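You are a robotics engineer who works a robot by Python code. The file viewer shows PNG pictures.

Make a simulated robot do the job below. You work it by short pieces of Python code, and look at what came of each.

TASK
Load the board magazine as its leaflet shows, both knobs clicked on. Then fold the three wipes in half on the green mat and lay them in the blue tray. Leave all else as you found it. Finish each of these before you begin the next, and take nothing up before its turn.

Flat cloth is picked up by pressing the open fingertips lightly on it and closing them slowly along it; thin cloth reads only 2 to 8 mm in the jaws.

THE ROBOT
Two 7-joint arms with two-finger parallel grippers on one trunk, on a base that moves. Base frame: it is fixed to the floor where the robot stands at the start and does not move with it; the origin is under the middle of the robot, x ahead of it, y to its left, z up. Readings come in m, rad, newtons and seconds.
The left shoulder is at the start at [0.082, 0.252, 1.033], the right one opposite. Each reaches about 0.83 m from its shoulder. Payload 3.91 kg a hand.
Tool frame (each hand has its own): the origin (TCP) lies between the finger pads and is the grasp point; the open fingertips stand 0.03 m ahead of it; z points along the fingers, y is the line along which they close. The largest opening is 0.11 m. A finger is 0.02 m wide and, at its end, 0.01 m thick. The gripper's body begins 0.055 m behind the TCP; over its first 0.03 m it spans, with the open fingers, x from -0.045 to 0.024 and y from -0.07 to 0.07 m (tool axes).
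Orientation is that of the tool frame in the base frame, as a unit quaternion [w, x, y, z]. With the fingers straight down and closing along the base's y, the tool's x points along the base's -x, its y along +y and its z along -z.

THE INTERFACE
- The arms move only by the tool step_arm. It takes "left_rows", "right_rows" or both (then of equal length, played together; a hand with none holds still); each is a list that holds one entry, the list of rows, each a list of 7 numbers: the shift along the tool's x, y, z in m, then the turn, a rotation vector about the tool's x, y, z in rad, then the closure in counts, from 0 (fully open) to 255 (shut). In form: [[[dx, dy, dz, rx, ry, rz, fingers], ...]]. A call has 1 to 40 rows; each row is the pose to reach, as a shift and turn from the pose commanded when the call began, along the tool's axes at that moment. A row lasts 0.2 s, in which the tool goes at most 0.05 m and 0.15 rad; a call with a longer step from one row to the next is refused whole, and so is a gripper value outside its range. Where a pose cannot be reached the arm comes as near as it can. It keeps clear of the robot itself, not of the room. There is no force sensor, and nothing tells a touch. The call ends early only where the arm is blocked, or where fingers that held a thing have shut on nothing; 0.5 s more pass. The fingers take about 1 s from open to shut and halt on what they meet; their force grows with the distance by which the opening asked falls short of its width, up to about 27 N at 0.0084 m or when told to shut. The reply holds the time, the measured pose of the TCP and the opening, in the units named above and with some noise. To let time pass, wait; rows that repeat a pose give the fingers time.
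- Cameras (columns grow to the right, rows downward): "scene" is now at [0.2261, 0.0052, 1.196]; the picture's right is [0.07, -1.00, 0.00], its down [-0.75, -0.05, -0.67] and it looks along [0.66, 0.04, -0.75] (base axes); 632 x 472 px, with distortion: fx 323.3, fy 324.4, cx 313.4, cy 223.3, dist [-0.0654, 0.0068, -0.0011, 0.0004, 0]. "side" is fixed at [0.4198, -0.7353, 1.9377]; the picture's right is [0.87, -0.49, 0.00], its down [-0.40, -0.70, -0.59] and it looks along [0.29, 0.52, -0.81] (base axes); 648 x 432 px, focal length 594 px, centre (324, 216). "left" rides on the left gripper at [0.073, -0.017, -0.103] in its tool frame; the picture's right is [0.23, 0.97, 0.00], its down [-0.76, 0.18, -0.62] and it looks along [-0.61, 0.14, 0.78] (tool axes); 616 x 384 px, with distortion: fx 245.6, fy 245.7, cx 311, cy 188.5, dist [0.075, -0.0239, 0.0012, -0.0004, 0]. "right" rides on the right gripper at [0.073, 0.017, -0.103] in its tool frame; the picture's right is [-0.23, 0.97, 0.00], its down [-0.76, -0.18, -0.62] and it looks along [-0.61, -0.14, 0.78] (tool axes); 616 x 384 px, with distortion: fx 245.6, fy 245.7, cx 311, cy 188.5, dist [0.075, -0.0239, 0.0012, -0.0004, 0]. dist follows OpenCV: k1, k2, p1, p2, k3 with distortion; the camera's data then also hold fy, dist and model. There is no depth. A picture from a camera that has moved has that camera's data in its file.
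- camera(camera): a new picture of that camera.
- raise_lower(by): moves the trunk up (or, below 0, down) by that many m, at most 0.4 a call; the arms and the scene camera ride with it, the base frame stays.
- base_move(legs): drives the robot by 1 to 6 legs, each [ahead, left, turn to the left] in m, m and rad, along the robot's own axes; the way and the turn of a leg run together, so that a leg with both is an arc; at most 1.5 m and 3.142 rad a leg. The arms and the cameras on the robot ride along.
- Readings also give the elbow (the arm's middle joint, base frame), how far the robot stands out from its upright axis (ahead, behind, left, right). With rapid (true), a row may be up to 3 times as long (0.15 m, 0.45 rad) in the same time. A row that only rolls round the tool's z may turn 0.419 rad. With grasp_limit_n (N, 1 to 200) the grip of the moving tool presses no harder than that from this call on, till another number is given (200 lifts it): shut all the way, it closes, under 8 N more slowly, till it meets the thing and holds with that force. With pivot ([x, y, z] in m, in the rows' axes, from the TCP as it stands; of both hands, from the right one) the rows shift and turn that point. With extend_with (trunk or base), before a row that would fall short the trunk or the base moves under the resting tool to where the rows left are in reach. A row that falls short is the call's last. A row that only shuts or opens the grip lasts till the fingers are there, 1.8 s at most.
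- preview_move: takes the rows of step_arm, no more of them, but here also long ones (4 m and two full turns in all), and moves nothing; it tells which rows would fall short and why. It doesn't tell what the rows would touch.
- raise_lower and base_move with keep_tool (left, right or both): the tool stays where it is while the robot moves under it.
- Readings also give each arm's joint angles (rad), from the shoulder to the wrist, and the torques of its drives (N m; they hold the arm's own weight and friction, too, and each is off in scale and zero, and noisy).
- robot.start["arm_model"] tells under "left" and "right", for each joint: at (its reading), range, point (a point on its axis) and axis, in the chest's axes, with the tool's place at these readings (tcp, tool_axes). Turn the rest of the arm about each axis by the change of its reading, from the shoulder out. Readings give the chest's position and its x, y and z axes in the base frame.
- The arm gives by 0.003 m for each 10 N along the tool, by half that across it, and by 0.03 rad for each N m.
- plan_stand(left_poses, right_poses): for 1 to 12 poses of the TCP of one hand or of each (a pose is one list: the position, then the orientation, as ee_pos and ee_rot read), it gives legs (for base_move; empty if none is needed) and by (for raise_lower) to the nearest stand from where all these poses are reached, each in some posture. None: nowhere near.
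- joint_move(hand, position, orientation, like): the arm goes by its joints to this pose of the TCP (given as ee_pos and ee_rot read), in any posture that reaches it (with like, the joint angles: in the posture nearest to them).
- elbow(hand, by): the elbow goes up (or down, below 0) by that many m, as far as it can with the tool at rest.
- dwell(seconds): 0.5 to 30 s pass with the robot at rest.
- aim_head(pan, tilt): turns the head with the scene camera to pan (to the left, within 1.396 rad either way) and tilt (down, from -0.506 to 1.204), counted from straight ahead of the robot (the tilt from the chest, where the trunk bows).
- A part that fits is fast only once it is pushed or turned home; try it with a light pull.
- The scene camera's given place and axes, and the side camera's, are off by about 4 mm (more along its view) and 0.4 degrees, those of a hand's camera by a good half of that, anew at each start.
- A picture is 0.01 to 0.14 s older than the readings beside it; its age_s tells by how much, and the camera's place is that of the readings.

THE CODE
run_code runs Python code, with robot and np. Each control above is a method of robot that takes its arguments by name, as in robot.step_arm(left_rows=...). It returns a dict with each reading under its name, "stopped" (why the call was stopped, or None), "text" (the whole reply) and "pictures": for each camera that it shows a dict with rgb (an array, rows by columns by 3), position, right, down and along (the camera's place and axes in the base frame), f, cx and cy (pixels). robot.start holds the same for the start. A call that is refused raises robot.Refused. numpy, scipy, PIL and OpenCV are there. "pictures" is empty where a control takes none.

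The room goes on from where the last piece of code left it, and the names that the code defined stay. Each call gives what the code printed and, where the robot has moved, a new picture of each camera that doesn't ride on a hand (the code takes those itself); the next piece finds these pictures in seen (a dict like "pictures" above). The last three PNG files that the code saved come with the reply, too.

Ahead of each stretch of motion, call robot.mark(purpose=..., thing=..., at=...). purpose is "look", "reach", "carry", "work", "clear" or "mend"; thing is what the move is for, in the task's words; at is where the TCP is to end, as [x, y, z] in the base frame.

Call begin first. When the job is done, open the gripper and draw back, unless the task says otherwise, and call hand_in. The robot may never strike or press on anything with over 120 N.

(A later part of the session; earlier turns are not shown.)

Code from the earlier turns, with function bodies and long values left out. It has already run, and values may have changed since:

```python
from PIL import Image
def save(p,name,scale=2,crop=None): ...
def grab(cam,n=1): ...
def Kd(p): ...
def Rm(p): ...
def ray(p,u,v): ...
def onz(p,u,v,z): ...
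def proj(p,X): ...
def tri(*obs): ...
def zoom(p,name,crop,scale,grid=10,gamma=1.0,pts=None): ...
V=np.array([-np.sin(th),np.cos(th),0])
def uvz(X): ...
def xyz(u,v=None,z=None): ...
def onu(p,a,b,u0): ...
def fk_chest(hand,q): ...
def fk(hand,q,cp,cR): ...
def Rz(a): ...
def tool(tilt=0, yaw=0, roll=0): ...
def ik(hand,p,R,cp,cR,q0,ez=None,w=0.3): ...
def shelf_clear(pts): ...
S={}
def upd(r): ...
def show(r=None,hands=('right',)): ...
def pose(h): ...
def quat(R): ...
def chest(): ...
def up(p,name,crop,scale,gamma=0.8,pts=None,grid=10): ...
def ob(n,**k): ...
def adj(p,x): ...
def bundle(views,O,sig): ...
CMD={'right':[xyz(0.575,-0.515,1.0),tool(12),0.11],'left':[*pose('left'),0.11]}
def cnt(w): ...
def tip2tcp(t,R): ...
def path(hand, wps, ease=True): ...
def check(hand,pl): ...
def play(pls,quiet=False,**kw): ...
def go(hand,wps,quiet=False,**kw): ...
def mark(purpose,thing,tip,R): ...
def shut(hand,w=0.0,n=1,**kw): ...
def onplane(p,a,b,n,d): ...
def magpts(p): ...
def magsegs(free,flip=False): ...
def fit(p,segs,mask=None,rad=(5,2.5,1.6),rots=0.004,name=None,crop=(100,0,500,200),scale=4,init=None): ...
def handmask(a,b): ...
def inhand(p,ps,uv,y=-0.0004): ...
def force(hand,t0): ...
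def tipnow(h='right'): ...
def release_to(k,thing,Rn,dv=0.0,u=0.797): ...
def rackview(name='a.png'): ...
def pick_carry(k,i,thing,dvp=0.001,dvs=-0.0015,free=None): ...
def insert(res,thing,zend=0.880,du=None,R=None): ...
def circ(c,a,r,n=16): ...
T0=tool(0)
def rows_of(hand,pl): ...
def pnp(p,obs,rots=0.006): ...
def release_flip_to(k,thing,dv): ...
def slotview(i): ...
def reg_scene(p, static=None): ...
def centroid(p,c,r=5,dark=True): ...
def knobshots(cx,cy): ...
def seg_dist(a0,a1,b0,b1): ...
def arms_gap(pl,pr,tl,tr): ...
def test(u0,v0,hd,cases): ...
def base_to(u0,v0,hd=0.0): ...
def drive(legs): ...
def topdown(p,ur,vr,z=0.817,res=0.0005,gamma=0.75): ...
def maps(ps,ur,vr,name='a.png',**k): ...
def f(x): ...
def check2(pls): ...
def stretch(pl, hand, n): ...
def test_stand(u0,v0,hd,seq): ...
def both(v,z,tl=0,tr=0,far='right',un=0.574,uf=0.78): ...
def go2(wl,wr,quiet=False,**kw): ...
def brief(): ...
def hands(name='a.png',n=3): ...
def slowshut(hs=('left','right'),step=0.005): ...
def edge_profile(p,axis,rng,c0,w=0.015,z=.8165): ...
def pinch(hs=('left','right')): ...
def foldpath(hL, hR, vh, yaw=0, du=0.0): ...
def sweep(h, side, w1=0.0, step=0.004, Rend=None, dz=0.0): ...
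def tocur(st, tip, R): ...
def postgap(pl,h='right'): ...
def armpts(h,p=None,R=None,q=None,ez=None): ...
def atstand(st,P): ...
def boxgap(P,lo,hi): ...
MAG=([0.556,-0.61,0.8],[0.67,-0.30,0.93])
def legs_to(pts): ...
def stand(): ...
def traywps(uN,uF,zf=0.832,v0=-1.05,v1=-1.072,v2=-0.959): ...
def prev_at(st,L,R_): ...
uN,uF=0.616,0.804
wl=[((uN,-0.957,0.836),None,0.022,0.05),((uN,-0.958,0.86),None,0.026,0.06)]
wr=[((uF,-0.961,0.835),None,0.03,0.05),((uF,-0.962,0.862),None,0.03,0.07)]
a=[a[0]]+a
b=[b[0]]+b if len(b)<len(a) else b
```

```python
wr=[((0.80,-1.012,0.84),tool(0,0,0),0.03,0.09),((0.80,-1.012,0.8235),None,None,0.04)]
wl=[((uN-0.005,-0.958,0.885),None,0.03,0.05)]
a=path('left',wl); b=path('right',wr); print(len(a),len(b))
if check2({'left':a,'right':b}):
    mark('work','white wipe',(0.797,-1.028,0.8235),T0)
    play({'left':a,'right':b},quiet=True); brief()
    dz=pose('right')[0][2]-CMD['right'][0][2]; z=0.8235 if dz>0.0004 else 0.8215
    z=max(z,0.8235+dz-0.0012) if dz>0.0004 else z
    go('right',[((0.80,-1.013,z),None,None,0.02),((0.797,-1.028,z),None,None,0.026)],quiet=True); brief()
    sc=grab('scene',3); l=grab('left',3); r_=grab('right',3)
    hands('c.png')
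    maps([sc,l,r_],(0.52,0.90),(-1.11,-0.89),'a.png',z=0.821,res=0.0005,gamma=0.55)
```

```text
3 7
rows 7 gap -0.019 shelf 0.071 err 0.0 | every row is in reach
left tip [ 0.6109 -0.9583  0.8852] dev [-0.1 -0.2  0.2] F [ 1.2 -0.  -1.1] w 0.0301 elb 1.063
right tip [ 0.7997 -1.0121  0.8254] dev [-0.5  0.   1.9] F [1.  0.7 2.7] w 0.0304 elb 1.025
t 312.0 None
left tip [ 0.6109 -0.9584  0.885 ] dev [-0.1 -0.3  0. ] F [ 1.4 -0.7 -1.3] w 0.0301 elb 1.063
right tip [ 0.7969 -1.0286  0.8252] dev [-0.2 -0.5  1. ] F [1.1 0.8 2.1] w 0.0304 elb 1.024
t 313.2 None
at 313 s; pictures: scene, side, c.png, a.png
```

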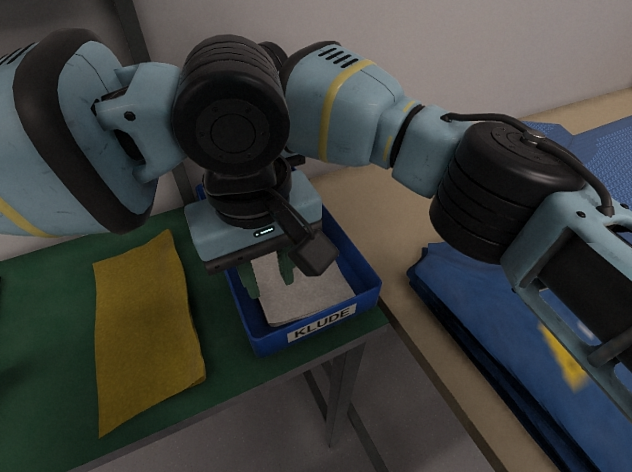

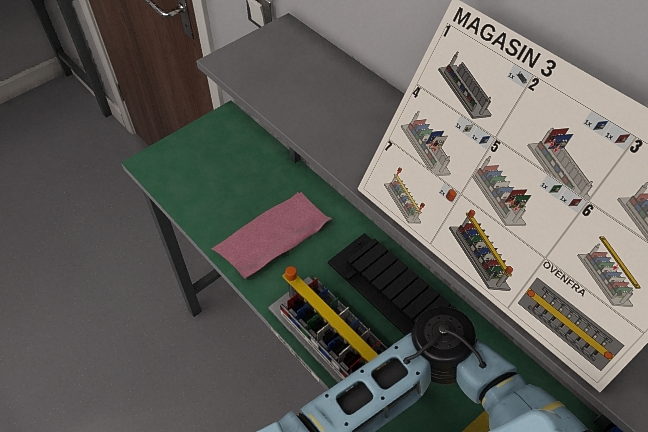

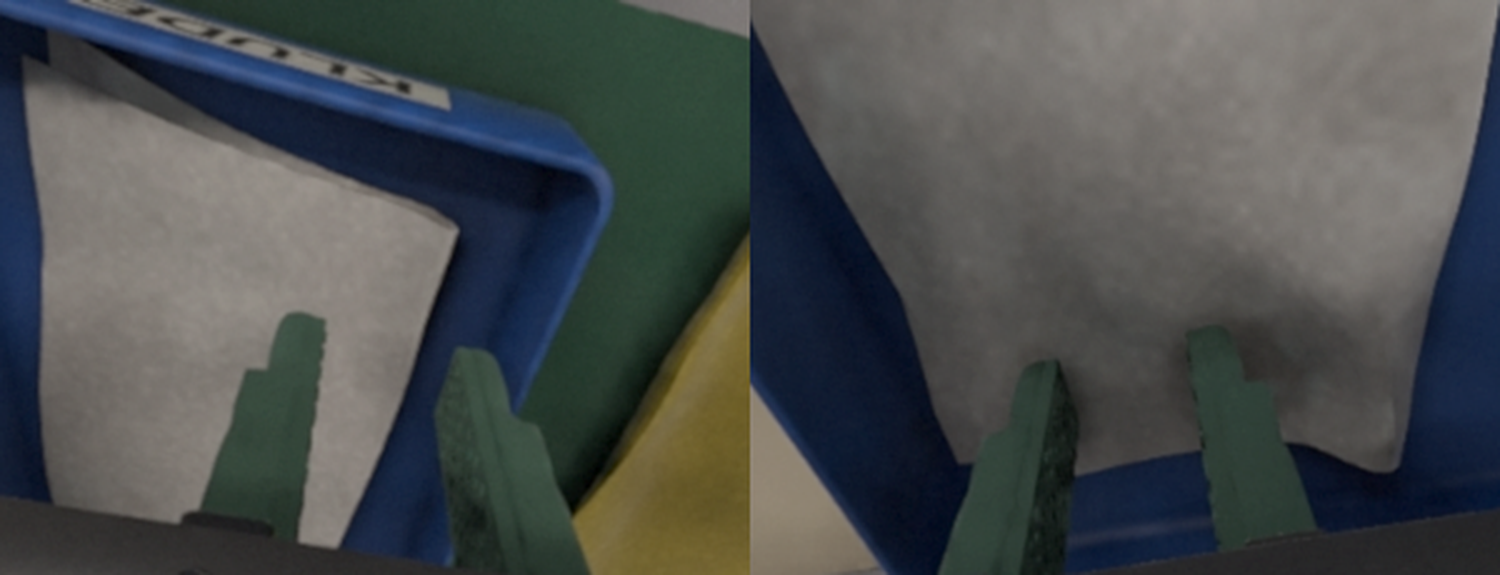

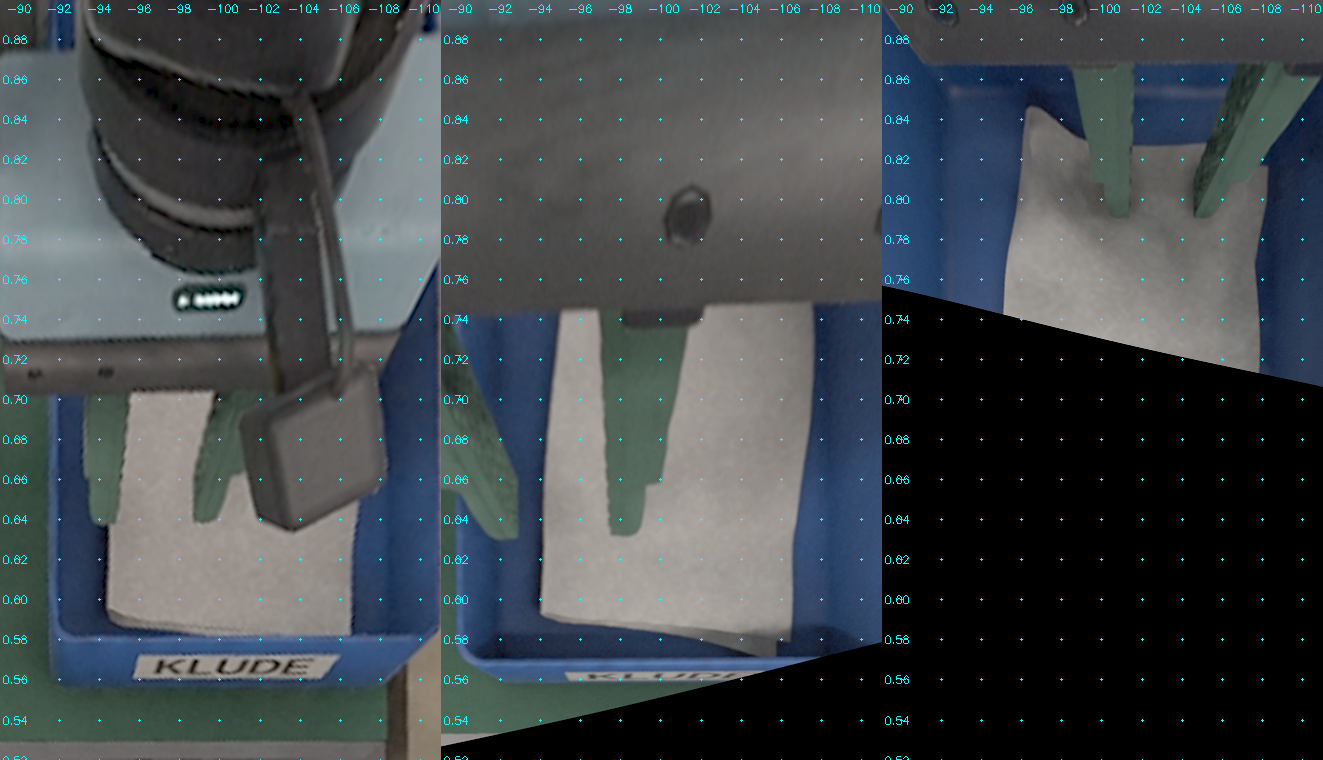

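```python
SY=(0.155,-0.80,0)
cL=tocur(SY,(0.585,-0.858,0.897),tool(2)); cR=tocur(SY,(0.768,-0.86,0.897),tool(4))
print(cL[0].round(3),cR[0].round(3))
z=uvz(CMD['right'][0])[2]-0.03
wr=[((0.799,-1.018,z),None,None,0.026),((0.798,-1.018,0.86),None,None,0.09),(cR[0],cR[1],0.036,0.08)]
wl=[((0.611,-0.958,0.89),None,None,0.0065),(cL[0],cL[1],0.036,0.05)]
a=path('left',wl); b=path('right',wr); print(len(a),len(b)); 
if len(a)!=len(b): a=stretch(a,'left',len(b))
if check2({'left':a,'right':b}):
    mark('clear','white wipe',cR[0],cR[1])
    play({'left':a,'right':b},quiet=True); brief()
    l=grab('left',2); r_=grab('right',2)
    maps([l,r_],(0.52,0.90),(-1.11,-0.89),'a.png',z=0.821,res=0.0005,gamma=0.55)
    PP={h:armpts(h)[1] for h in CMD}; cur=stand()
    for s in (0,0.25,0.5,0.75,1):
        st=tuple(np.array(cur)*(1-s)+np.array(SY)*s); p,R=pose('right')
        cs=atstand(st,np.array([p+R@np.array([-0.045,y,zz]) for y in(-.07,.07) for zz in(-.055,-.1)]))
        print(np.round(st,2),[(round(shelf_clear(atstand(st,PP[h])),3),boxgap(atstand(st,PP[h]),*MAG)) for h in CMD],'body u',max(uvz(c)[0] for c in cs).round(3),'wrist',uvz(atstand(st,PP['right'])[5]).round(3))
```

```text
[ 0.574 -1.007  0.897] [ 0.749 -1.061  0.897]
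11 9
rows 9 gap 0.021 shelf 0.067 err 0.0 | every row is in reach
left tip [ 0.5736 -1.0073  0.8969] dev [ 0.1 -0.  -0.1] F [ 0.7 -0.7 -1.3] w 0.0361 elb 1.071
right tip [ 0.7489 -1.0608  0.8973] dev [ 0.3 -0.   0.3] F [-0.4 -0.7  0.4] w 0.0354 elb 1.05
t 315.6 None
[  0.18  -0.83 -16.34] [(np.float64(0.098), np.float64(0.439)), (np.float64(0.074), np.float64(0.079))] body u 0.806 wrist [ 0.734 -1.056  1.117]
[  0.17  -0.82 -12.26] [(np.float64(0.068), np.float64(0.397)), (np.float64(0.074), np.float64(0.071))] body u 0.811 wrist [ 0.743 -1.008  1.117]
[ 0.17 -0.82 -8.17] [(np.float64(0.053), np.float64(0.355)), (np.float64(0.072), np.float64(0.068))] body u 0.813 wrist [ 0.749 -0.959  1.117]
[ 0.16 -0.81 -4.09] [(np.float64(0.052), np.float64(0.314)), (np.float64(0.071), np.float64(0.071))] body u 0.812 wrist [ 0.752 -0.909  1.117]
[ 0.16 -0.8   0.  ] [(np.float64(0.052), np.float64(0.274)), (np.float64(0.072), np.float64(0.074))] body u 0.807 wrist [ 0.753 -0.859  1.117]
at 316 s; pictures: scene, side, a.png
```

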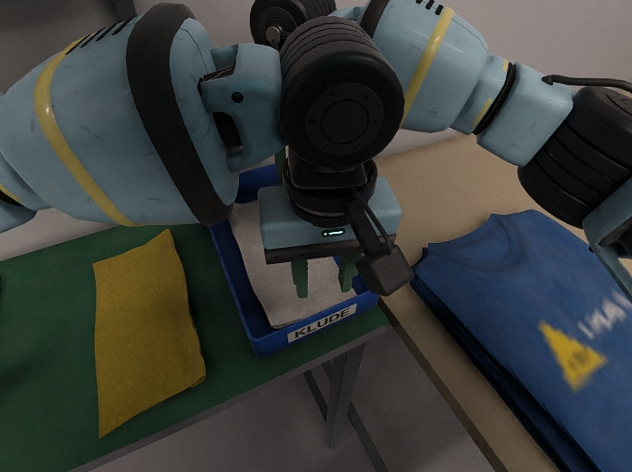

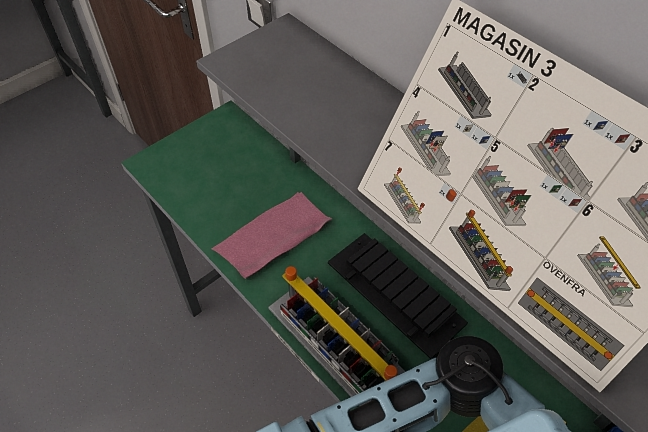

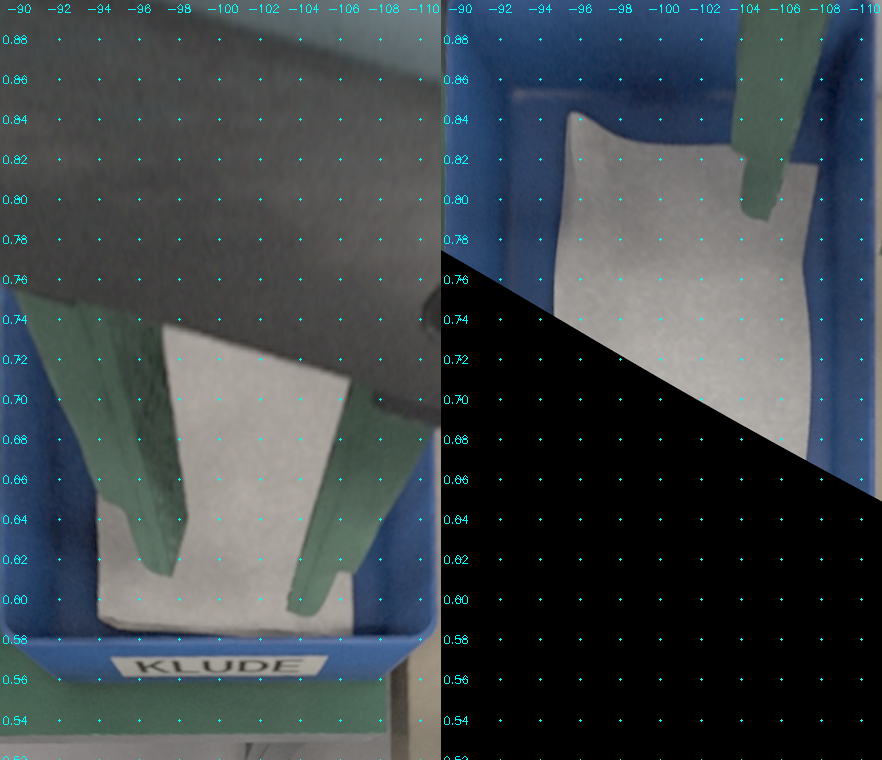

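```python
mark('reach','yellow wipe',(0.585,-0.858,0.897),tool(2))
drive(legs_to([SY]))
for h in CMD: CMD[h][:2]=pose(h)
brief()
sc=grab('scene',4); l=grab('left',4); r_=grab('right',4)
maps([sc,l,r_],(0.54,0.86),(-0.92,-0.70),'a.png',z=0.8175,res=0.0005,gamma=0.65)
hands('c.png');
```

```text
stopped None base [ 0.152 -0.802  0.   ] 0.39
right dev [1.5 2.1 0.7] [ 0.766 -0.857  0.897]
left dev [1.4 2.3 0.3] [ 0.583 -0.857  0.897]
left tip [ 0.5841 -0.8544  0.8973] dev [0. 0. 0.] F [ 0.8 -0.7 -1.1] w 0.0361 elb 1.071
right tip [ 0.7673 -0.8554  0.8977] dev [0. 0. 0.] F [-0.2 -1.   0.6] w 0.0354 elb 1.05
t 317.3 None
at 317 s; pictures: scene, side, a.png, c.png
```

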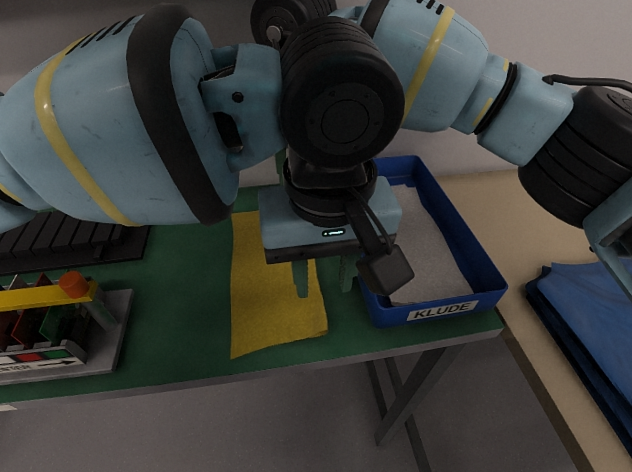

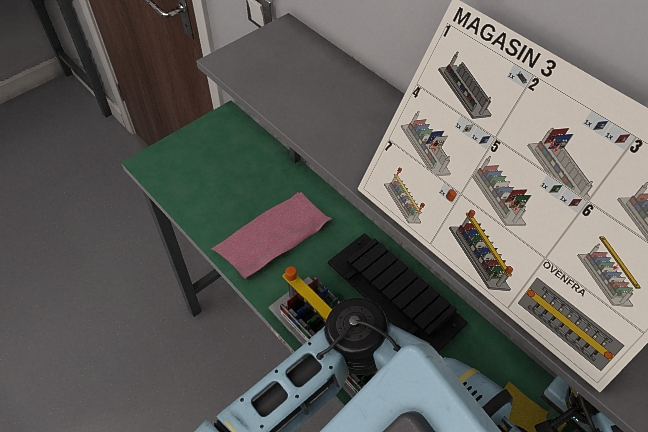

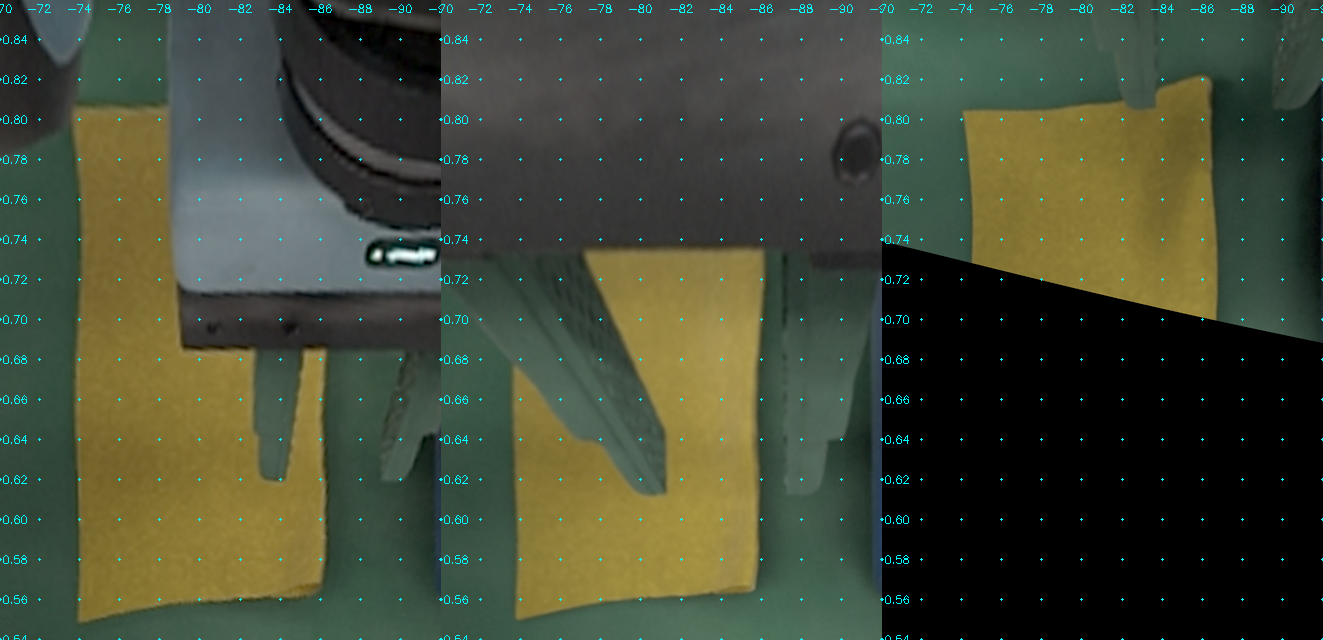

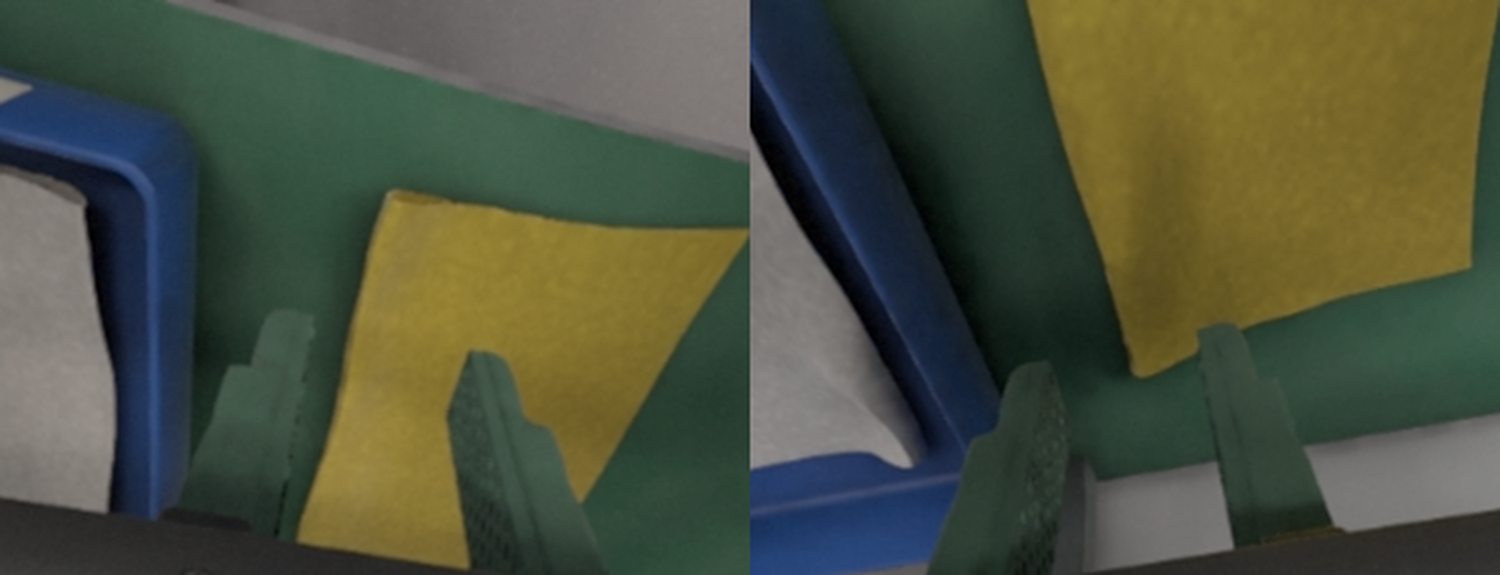

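```python
hL=(0.592,-0.8545); hR=(0.782,-0.855)
wl=[((*hL,0.84),T0,0.034,0.1),((*hL,0.8236),None,None,0.045)]
wr=[((*hR,0.84),T0,0.034,0.1),((*hR,0.8222),None,None,0.045)]
a=path('left',wl); b=path('right',wr); print(len(a),len(b))
if len(a)==len(b) and check2({'left':a,'right':b}):
    mark('reach','yellow wipe',wl[-1][0],T0)
    play({'left':a,'right':b},quiet=True); brief()
    l,r_=hands('b.png')
    maps([l,r_],(0.54,0.86),(-0.92,-0.70),'a.png',z=0.8175,res=0.0005,gamma=0.65)
```

```text
5 5
rows 5 gap 0.017 shelf 0.071 err 0.0 | every row is in reach
left tip [ 0.5922 -0.8546  0.8228] dev [ 0.1 -0.2 -0.8] F [ 2.1 -1.2 -1.8] w 0.0361 elb 1.026
right tip [ 0.7815 -0.8554  0.8224] dev [-0.4 -0.4  0.2] F [ 1.  -0.7 -0. ] w 0.0354 elb 1.013
t 318.8 None
at 319 s; pictures: scene, side, b.png, a.png
```

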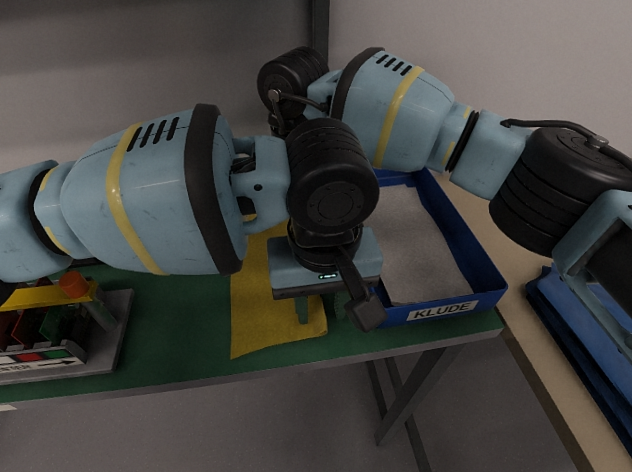

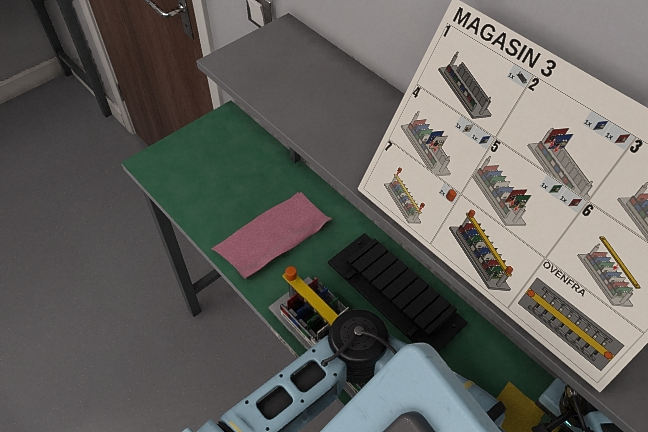

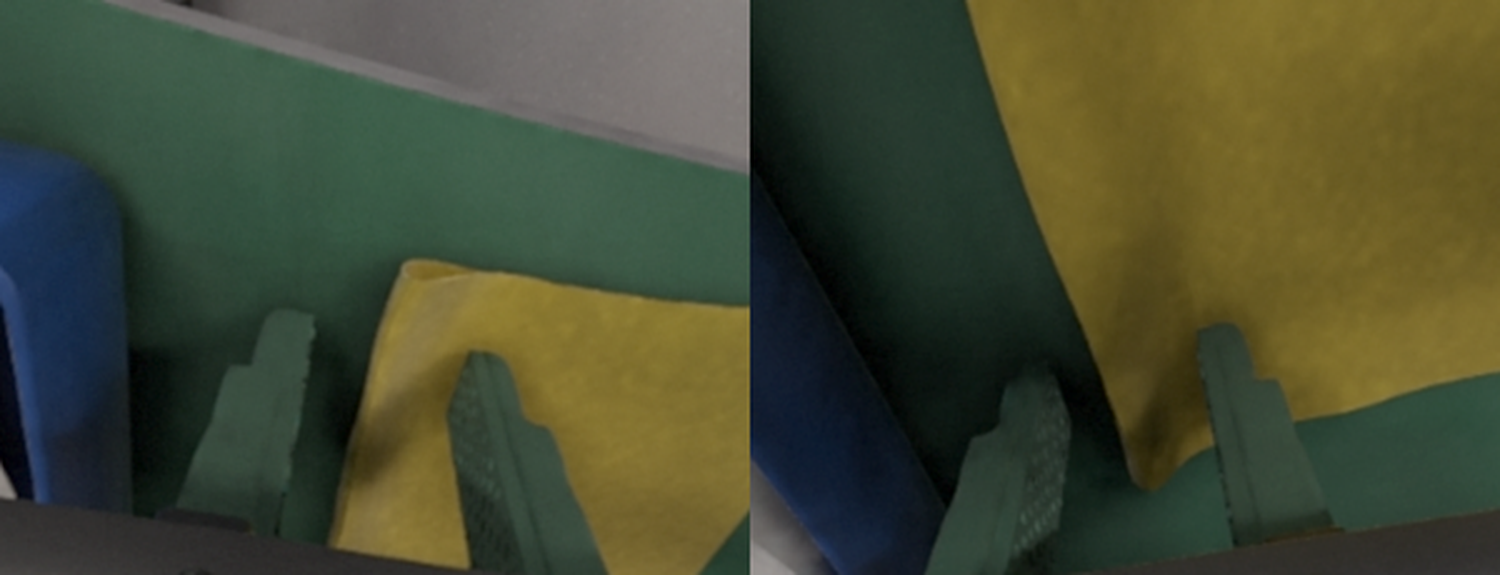

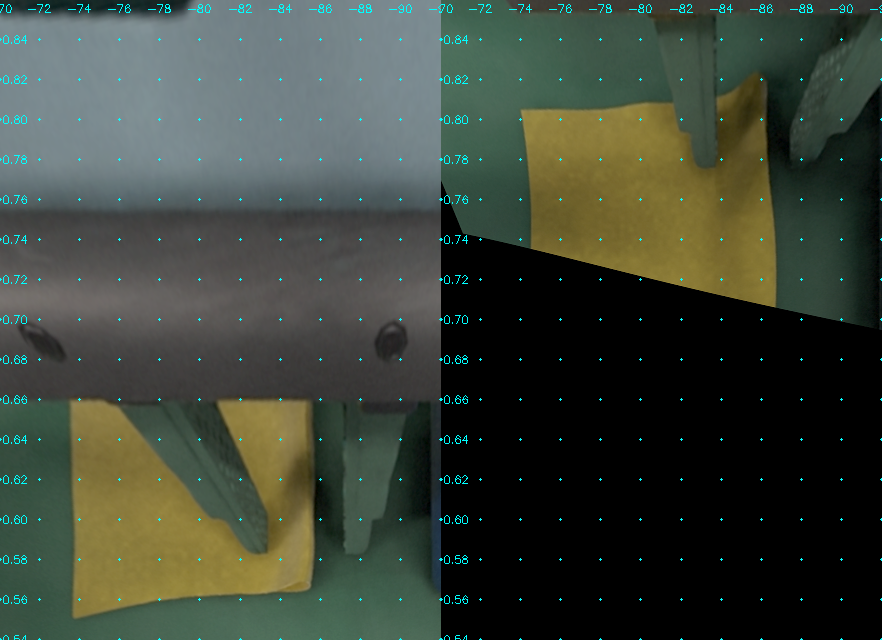

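```python
pls={}
for h,dv in (('left',0.002),('right',0.001)):
    p,R,w=CMD[h]; pls[h]=[(p+V*dv*min(1,(k+1)/2),R,x) for k,x in enumerate([0.027,0.02,0.013,0.0,0.0])]
play(pls,quiet=True); brief()
l,r_=hands('b.png')
maps([l,r_],(0.54,0.86),(-0.92,-0.70),'a.png',z=0.8175,res=0.0005,gamma=0.65)
```

```text
left tip [ 0.5923 -0.8526  0.8232] dev [ 0.2 -0.2 -0.4] F [ 2.2 -0.9 -2.4] w 0.0018 elb 1.026
right tip [ 0.7816 -0.854   0.8224] dev [-0.3  0.   0.2] F [ 0.6 -0.8 -0.9] w 0.0018 elb 1.013
t 320.6 None
at 321 s; pictures: scene, side, b.png, a.png
```

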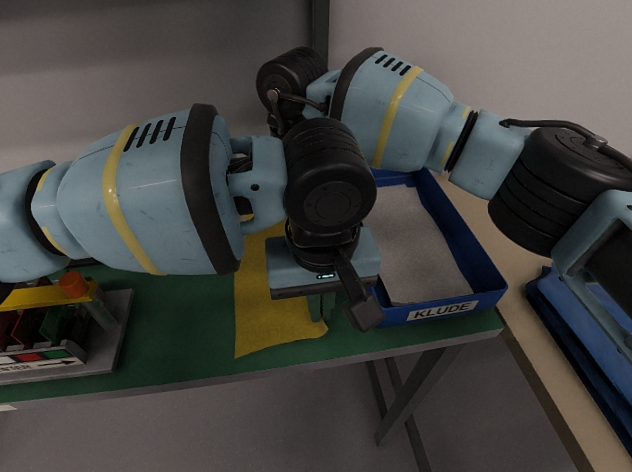

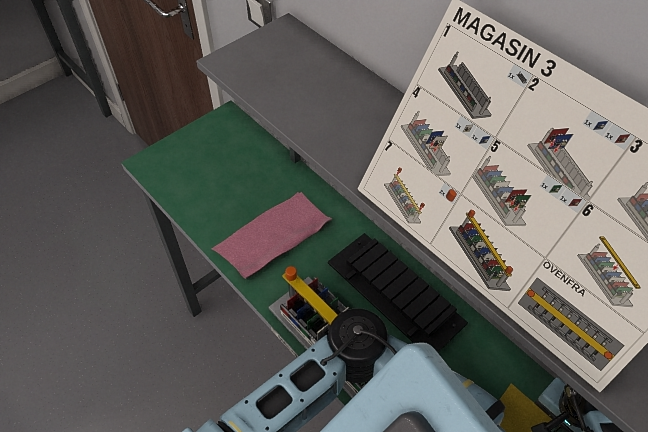

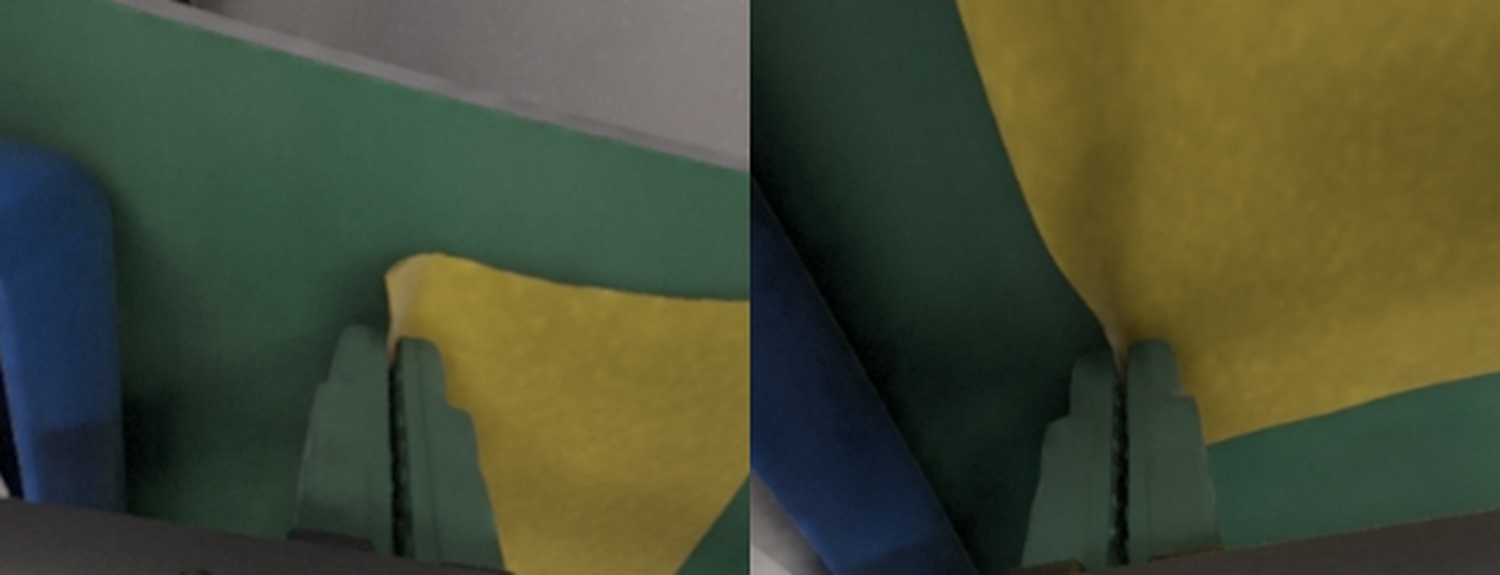

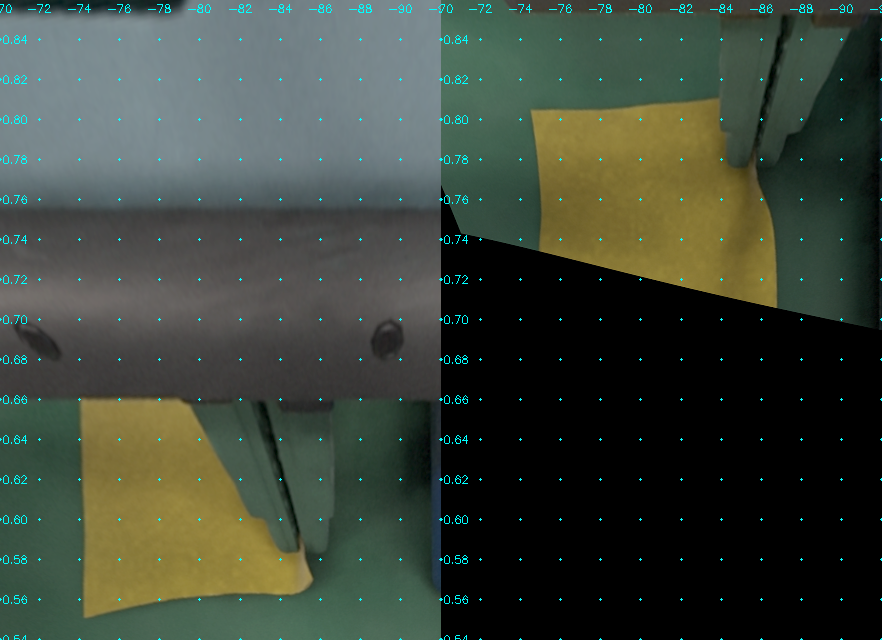

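```python
def bodypts(p,R): return np.array([p+R@np.array([x,y,zz]) for x in(-0.045,0.024) for y in(-.07,-.035,0,.035,.07) for zz in(-.055,-.085,-.11)])
def post_of(P,Bp):
    g=9; pts=[(P[3]+(P[5]-P[3])*s,0.062+(0.048-0.062)*s) for s in np.linspace(0,1,12)]+[(X,0) for X in Bp]
    for X,rr in pts:
        c=uvz(X)
        for vv in(-0.03,-0.90): g=min(g,np.linalg.norm(c[:2]-np.clip(c[:2],[0.845,vv-0.015],[0.88,vv+0.015]))-rr)
    return round(float(g),3)
def waycheck(way,PP=None,poses=None,n=4):
    PP=PP or {h:armpts(h)[1] for h in CMD}; poses=poses or {h:pose(h) for h in CMD}; out=np.array([9.,9,9,9,9])
    for A_,B_ in zip(way,way[1:]):
        for s in np.linspace(0,1,n+1):
            st=tuple(np.array(A_)*(1-s)+np.array(B_)*s); Pl=atstand(st,PP['left']); Pr=atstand(st,PP['right'])
            out=np.minimum(out,[shelf_clear(Pl),shelf_clear(Pr),boxgap(Pl,*MAG),boxgap(Pr,*MAG),post_of(Pr,atstand(st,bodypts(*poses['right'])))])
    return dict(zip(['shelfL','shelfR','magL','magR','post'],out.round(3).tolist()))
def traywps2(uN,uF,zf=0.842):
    L=[((uN,-0.958,0.995),tool(16,0,-20)),((uN,-0.956,0.975),tool(15,0,-14)),((uN,-0.936,zf+0.117),tool(13,0,-10)),((uN,-0.96,zf+0.088),tool(11,0,-8)),((uN,-1.046,zf),tool(3,0,-2))]
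    R=[((uF,-0.958,0.9935),tool(17,0,42)),((uF,-0.956,0.9735),tool(16,0,26)),((uF,-0.936,zf+0.1155),tool(15,0,18)),((uF,-0.96,zf+0.0865),tool(13,0,14)),((uF,-1.046,zf-0.0015),tool(4,0,4))]
    return L,R
ST2=(0.16,-0.812,-16)
L,R_=traywps2(0.614,0.804)
print(prev_at(ST2,L,R_))
cL=tocur(ST2,*L[0]); cR=tocur(ST2,*R_[0]); print(cL[0].round(3),cR[0].round(3))
tL=uvz(CMD['left'][0]+0.03*CMD['left'][1][:,2]); tR=uvz(CMD['right'][0]+0.03*CMD['right'][1][:,2])
sh=np.array([-0.035,0.0,0])
wl=[(tL+[0,0.005,0.02],None,None,0.06),(cL[0]+sh,cL[1],None,0.095)]
wr=[(tR+[0,0.005,0.02],None,None,0.06),(cR[0]+sh,cR[1],None,0.095)]
a=path('left',wl); b=path('right',wr); n=max(len(a),len(b)); print(len(a),len(b)); a=stretch(a,'left',n); b=stretch(b,'right',n)
print('span',[round(float(np.linalg.norm((p+.03*R[:,2])-(p2+.03*R2[:,2]))),4) for (p,R,_),(p2,R2,_) in zip(a,b)],'post',postgap(b))
check2({'left':a,'right':b})
PP={'left':armpts('left',a[-1][0],a[-1][1],ez=1.12)[1],'right':armpts('right',b[-1][0],b[-1][1],ez=1.02)[1]}
print(waycheck([stand(),ST2],PP,{'left':a[-1][:2],'right':b[-1][:2]}))
for k in range(len(L)):
    ps={'left':tocur(ST2,*L[k]),'right':tocur(ST2,*R_[k])}; ps={h:(tip2tcp(*v),v[1]) for h,v in ps.items()}
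    PP={'left':armpts('left',*ps['left'],ez=1.11)[1],'right':armpts('right',*ps['right'],ez=1.06)[1]}
    print(k,waycheck([ST2,ST2],PP,ps,1))
```

```text
every row is in reach
[ 0.629 -0.813  0.995] [ 0.811 -0.76   0.994]
11 12
span [0.19, 0.19, 0.1893, 0.1888, 0.1884, 0.1881, 0.188, 0.1881, 0.1883, 0.1887, 0.1893, 0.19] post 0.018
rows 12 gap 0.018 shelf 0.019 err 0.0 | every row is in reach
{'shelfL': 0.031, 'shelfR': 0.019, 'magL': 0.098, 'magR': 0.336, 'post': 0.022}
0 {'shelfL': 0.028, 'shelfR': 0.115, 'magL': 0.091, 'magR': 0.492, 'post': 0.059}
1 {'shelfL': 0.032, 'shelfR': 0.064, 'magL': 0.091, 'magR': 0.454, 'post': 0.029}
2 {'shelfL': 0.034, 'shelfR': 0.029, 'magL': 0.091, 'magR': 0.413, 'post': 0.02}
3 {'shelfL': 0.044, 'shelfR': 0.054, 'magL': 0.091, 'magR': 0.412, 'post': 0.016}
4 {'shelfL': 0.054, 'shelfR': 0.145, 'magL': 0.111, 'magR': 0.436, 'post': 0.067}
at 321 s; pictures: scene, side
```

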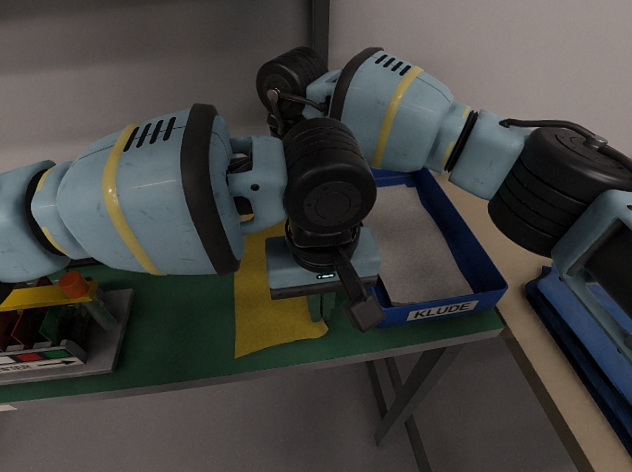

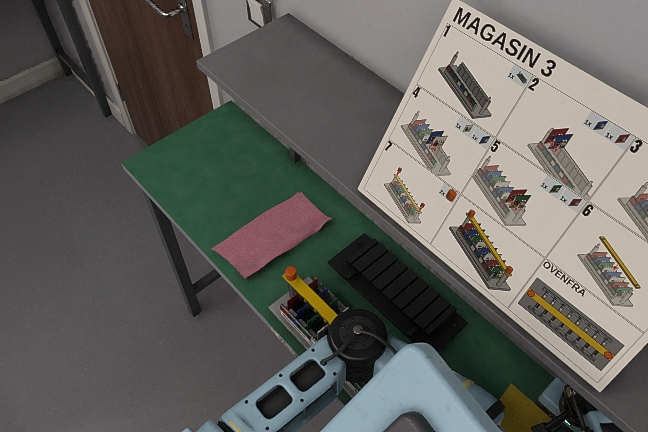

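```python
cR=tocur(ST2,R_[0][0],tool(17,0,45))
wr=[(tR+[0,0.005,0.02],None,None,0.06),(cR[0]+sh,cR[1],None,0.095)]
a=path('left',wl); b=path('right',wr); n=max(len(a),len(b)); a=stretch(a,'left',n); b=stretch(b,'right',n)
if check2({'left':a,'right':b}) and postgap(b)>0.012:
    mark('carry','yellow wipe',L[0][0],L[0][1])
    play({'left':a,'right':b},quiet=True); brief()
    wc=waycheck([stand(),ST2]); print(wc)
    lH=grab('left',1); rH=grab('right',1)
    Image.fromarray(np.hstack([lH['rgb'],rH['rgb']])).save('b.png')
    if min(wc.values())>0.012 and min(S['left_grip_width'],S['right_grip_width'])>0.001 and not S['stopped']:
        drive(legs_to([ST2]))
        for h in CMD: CMD[h][:2]=pose(h)
        brief()
        sc=grab('scene',3); l=grab('left',3); r_=grab('right',3)
        Image.fromarray(np.hstack([l['rgb'],r_['rgb']])).save('c.png')
        maps([sc,l,r_],(0.52,0.90),(-1.11,-0.89),'a.png',z=0.865,res=0.0005,gamma=0.55)
```

```text
rows 12 gap 0.018 shelf 0.027 err 0.0 | every row is in reach
left tip [ 0.5948 -0.8131  0.9947] dev [ 0.7  0.3 -0.3] F [-3.   3.5  4.2] w 0.0018 elb 1.112
right tip [ 0.7762 -0.7604  0.9941] dev [-0.  -0.6  0.7] F [ 1.6  0.7 -0.6] w 0.0018 elb 1.008
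t 323.6 None
{'shelfL': 0.035, 'shelfR': 0.025, 'magL': 0.092, 'magR': 0.339, 'post': 0.021}
stopped None base [ 0.158 -0.809  0.   ] -15.77
right dev [ 0.7 -5.6  0.4] [ 0.769 -0.942  0.994]
left dev [ 1.4 -4.8 -0.2] [ 0.579 -0.943  0.995]
left tip [ 0.5805 -0.9478  0.9948] dev [0. 0. 0.] F [-1.2  3.4  3.7] w 0.0018 elb 1.112
right tip [ 0.7698 -0.9478  0.9939] dev [0. 0. 0.] F [ 0.6 -0.3 -1.1] w 0.0018 elb 1.007
t 326.7 None
at 329 s; pictures: scene, side, b.png, c.png, a.png
```

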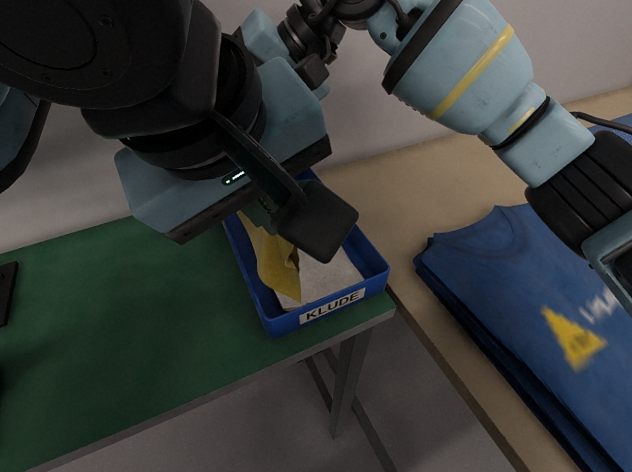

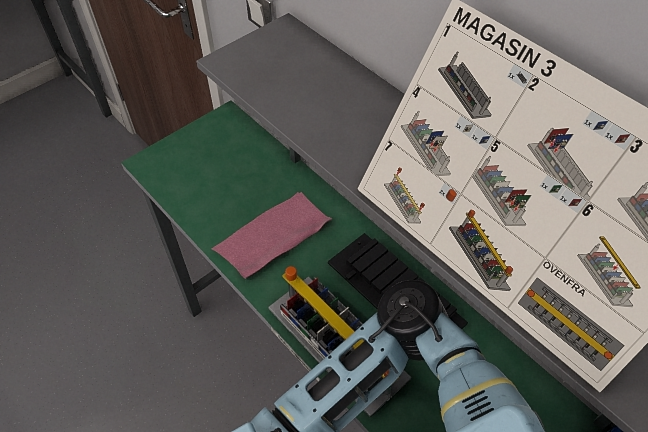

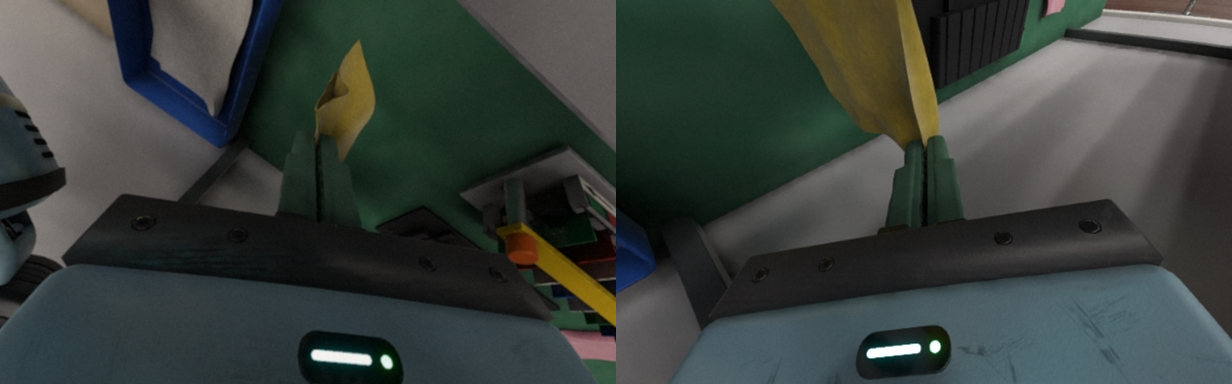

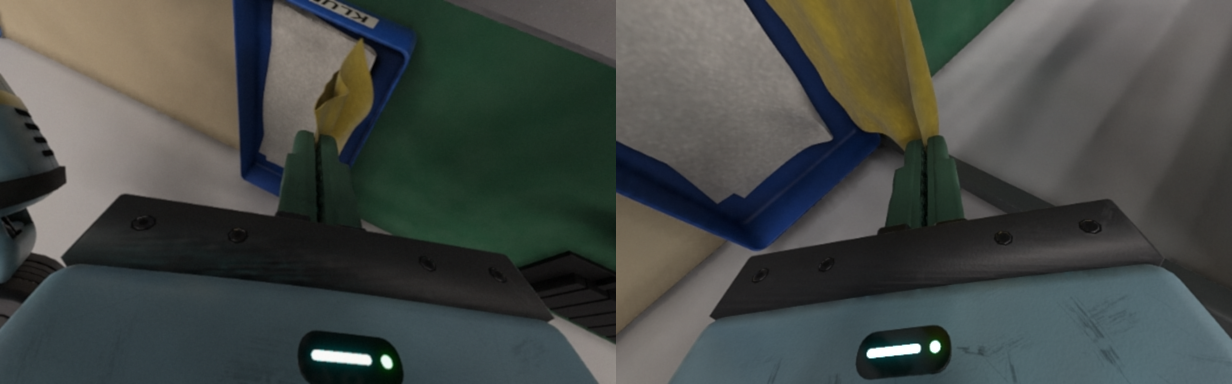

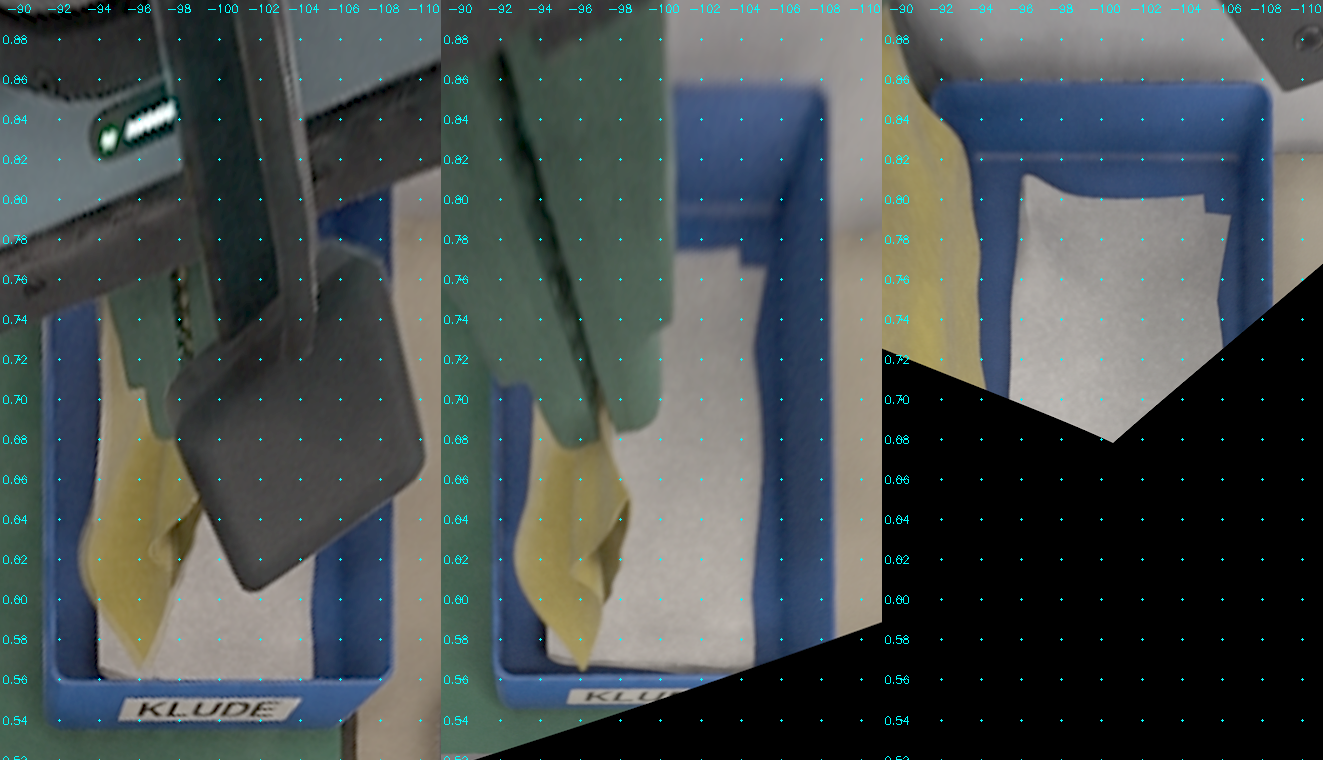

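```python
def traylay2(uN,uF,zf):
    wl=[((uN,-0.958,0.988),tool(15,0,-15),None,0.07),((uN,-0.955,zf+0.132),tool(14,0,-11),None,0.06),((uN,-0.936,zf+0.113),tool(13,0,-8),None,0.07),((uN,-0.94,zf+0.104),None,None,0.06),((uN,-0.962,zf+0.083),tool(11,0,-6),None,0.08),((uN,-1.045,zf),tool(3,0,0),None,0.075)]
    wr=[((uF,-0.958,0.9865),tool(17,0,32),None,0.07),((uF,-0.955,zf+0.1305),tool(16,0,24),None,0.06),((uF,-0.936,zf+0.1115),tool(16,0,18),None,0.07),((uF,-0.94,zf+0.1025),None,None,0.06),((uF,-0.962,zf+0.0815),tool(15,0,14),None,0.08),((uF,-1.045,zf-0.0015),tool(4,0,4),None,0.075)]
    return wl,wr
wl,wr=traylay2(0.617,0.807,0.838)
a=path('left',wl); b=path('right',wr); print(len(a),len(b),postgap(b))
if len(a)==len(b) and check2({'left':a,'right':b}) and postgap(b)>0.008:
    mark('carry','yellow wipe',wl[-1][0],wl[-1][1])
    go2(wl[:3],wr[:3]); brief()
    sc=grab('scene',2); l=grab('left',2); r_=grab('right',2)
    Image.fromarray(np.hstack([l['rgb'],r_['rgb']])).save('c.png')
    maps([sc,l,r_],(0.52,0.90),(-1.11,-0.89),'a.png',z=0.83,res=0.0005,gamma=0.55)
```

```text
18 18 0.017
rows 18 gap -0.051 shelf 0.028 err 0.0 | every row is in reach
left tip [ 0.6172 -0.9367  0.951 ] dev [ 0.2 -0.8  0.1] F [0.8 0.3 0.1] w 0.0018 elb 1.095
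right tip [ 0.8068 -0.9366  0.9499] dev [-0.3 -0.7  0.4] F [ 0.3  0.5 -0.6] w 0.0018 elb 1.058
t 330.7 None
at 332 s; pictures: scene, side, c.png, a.png
```

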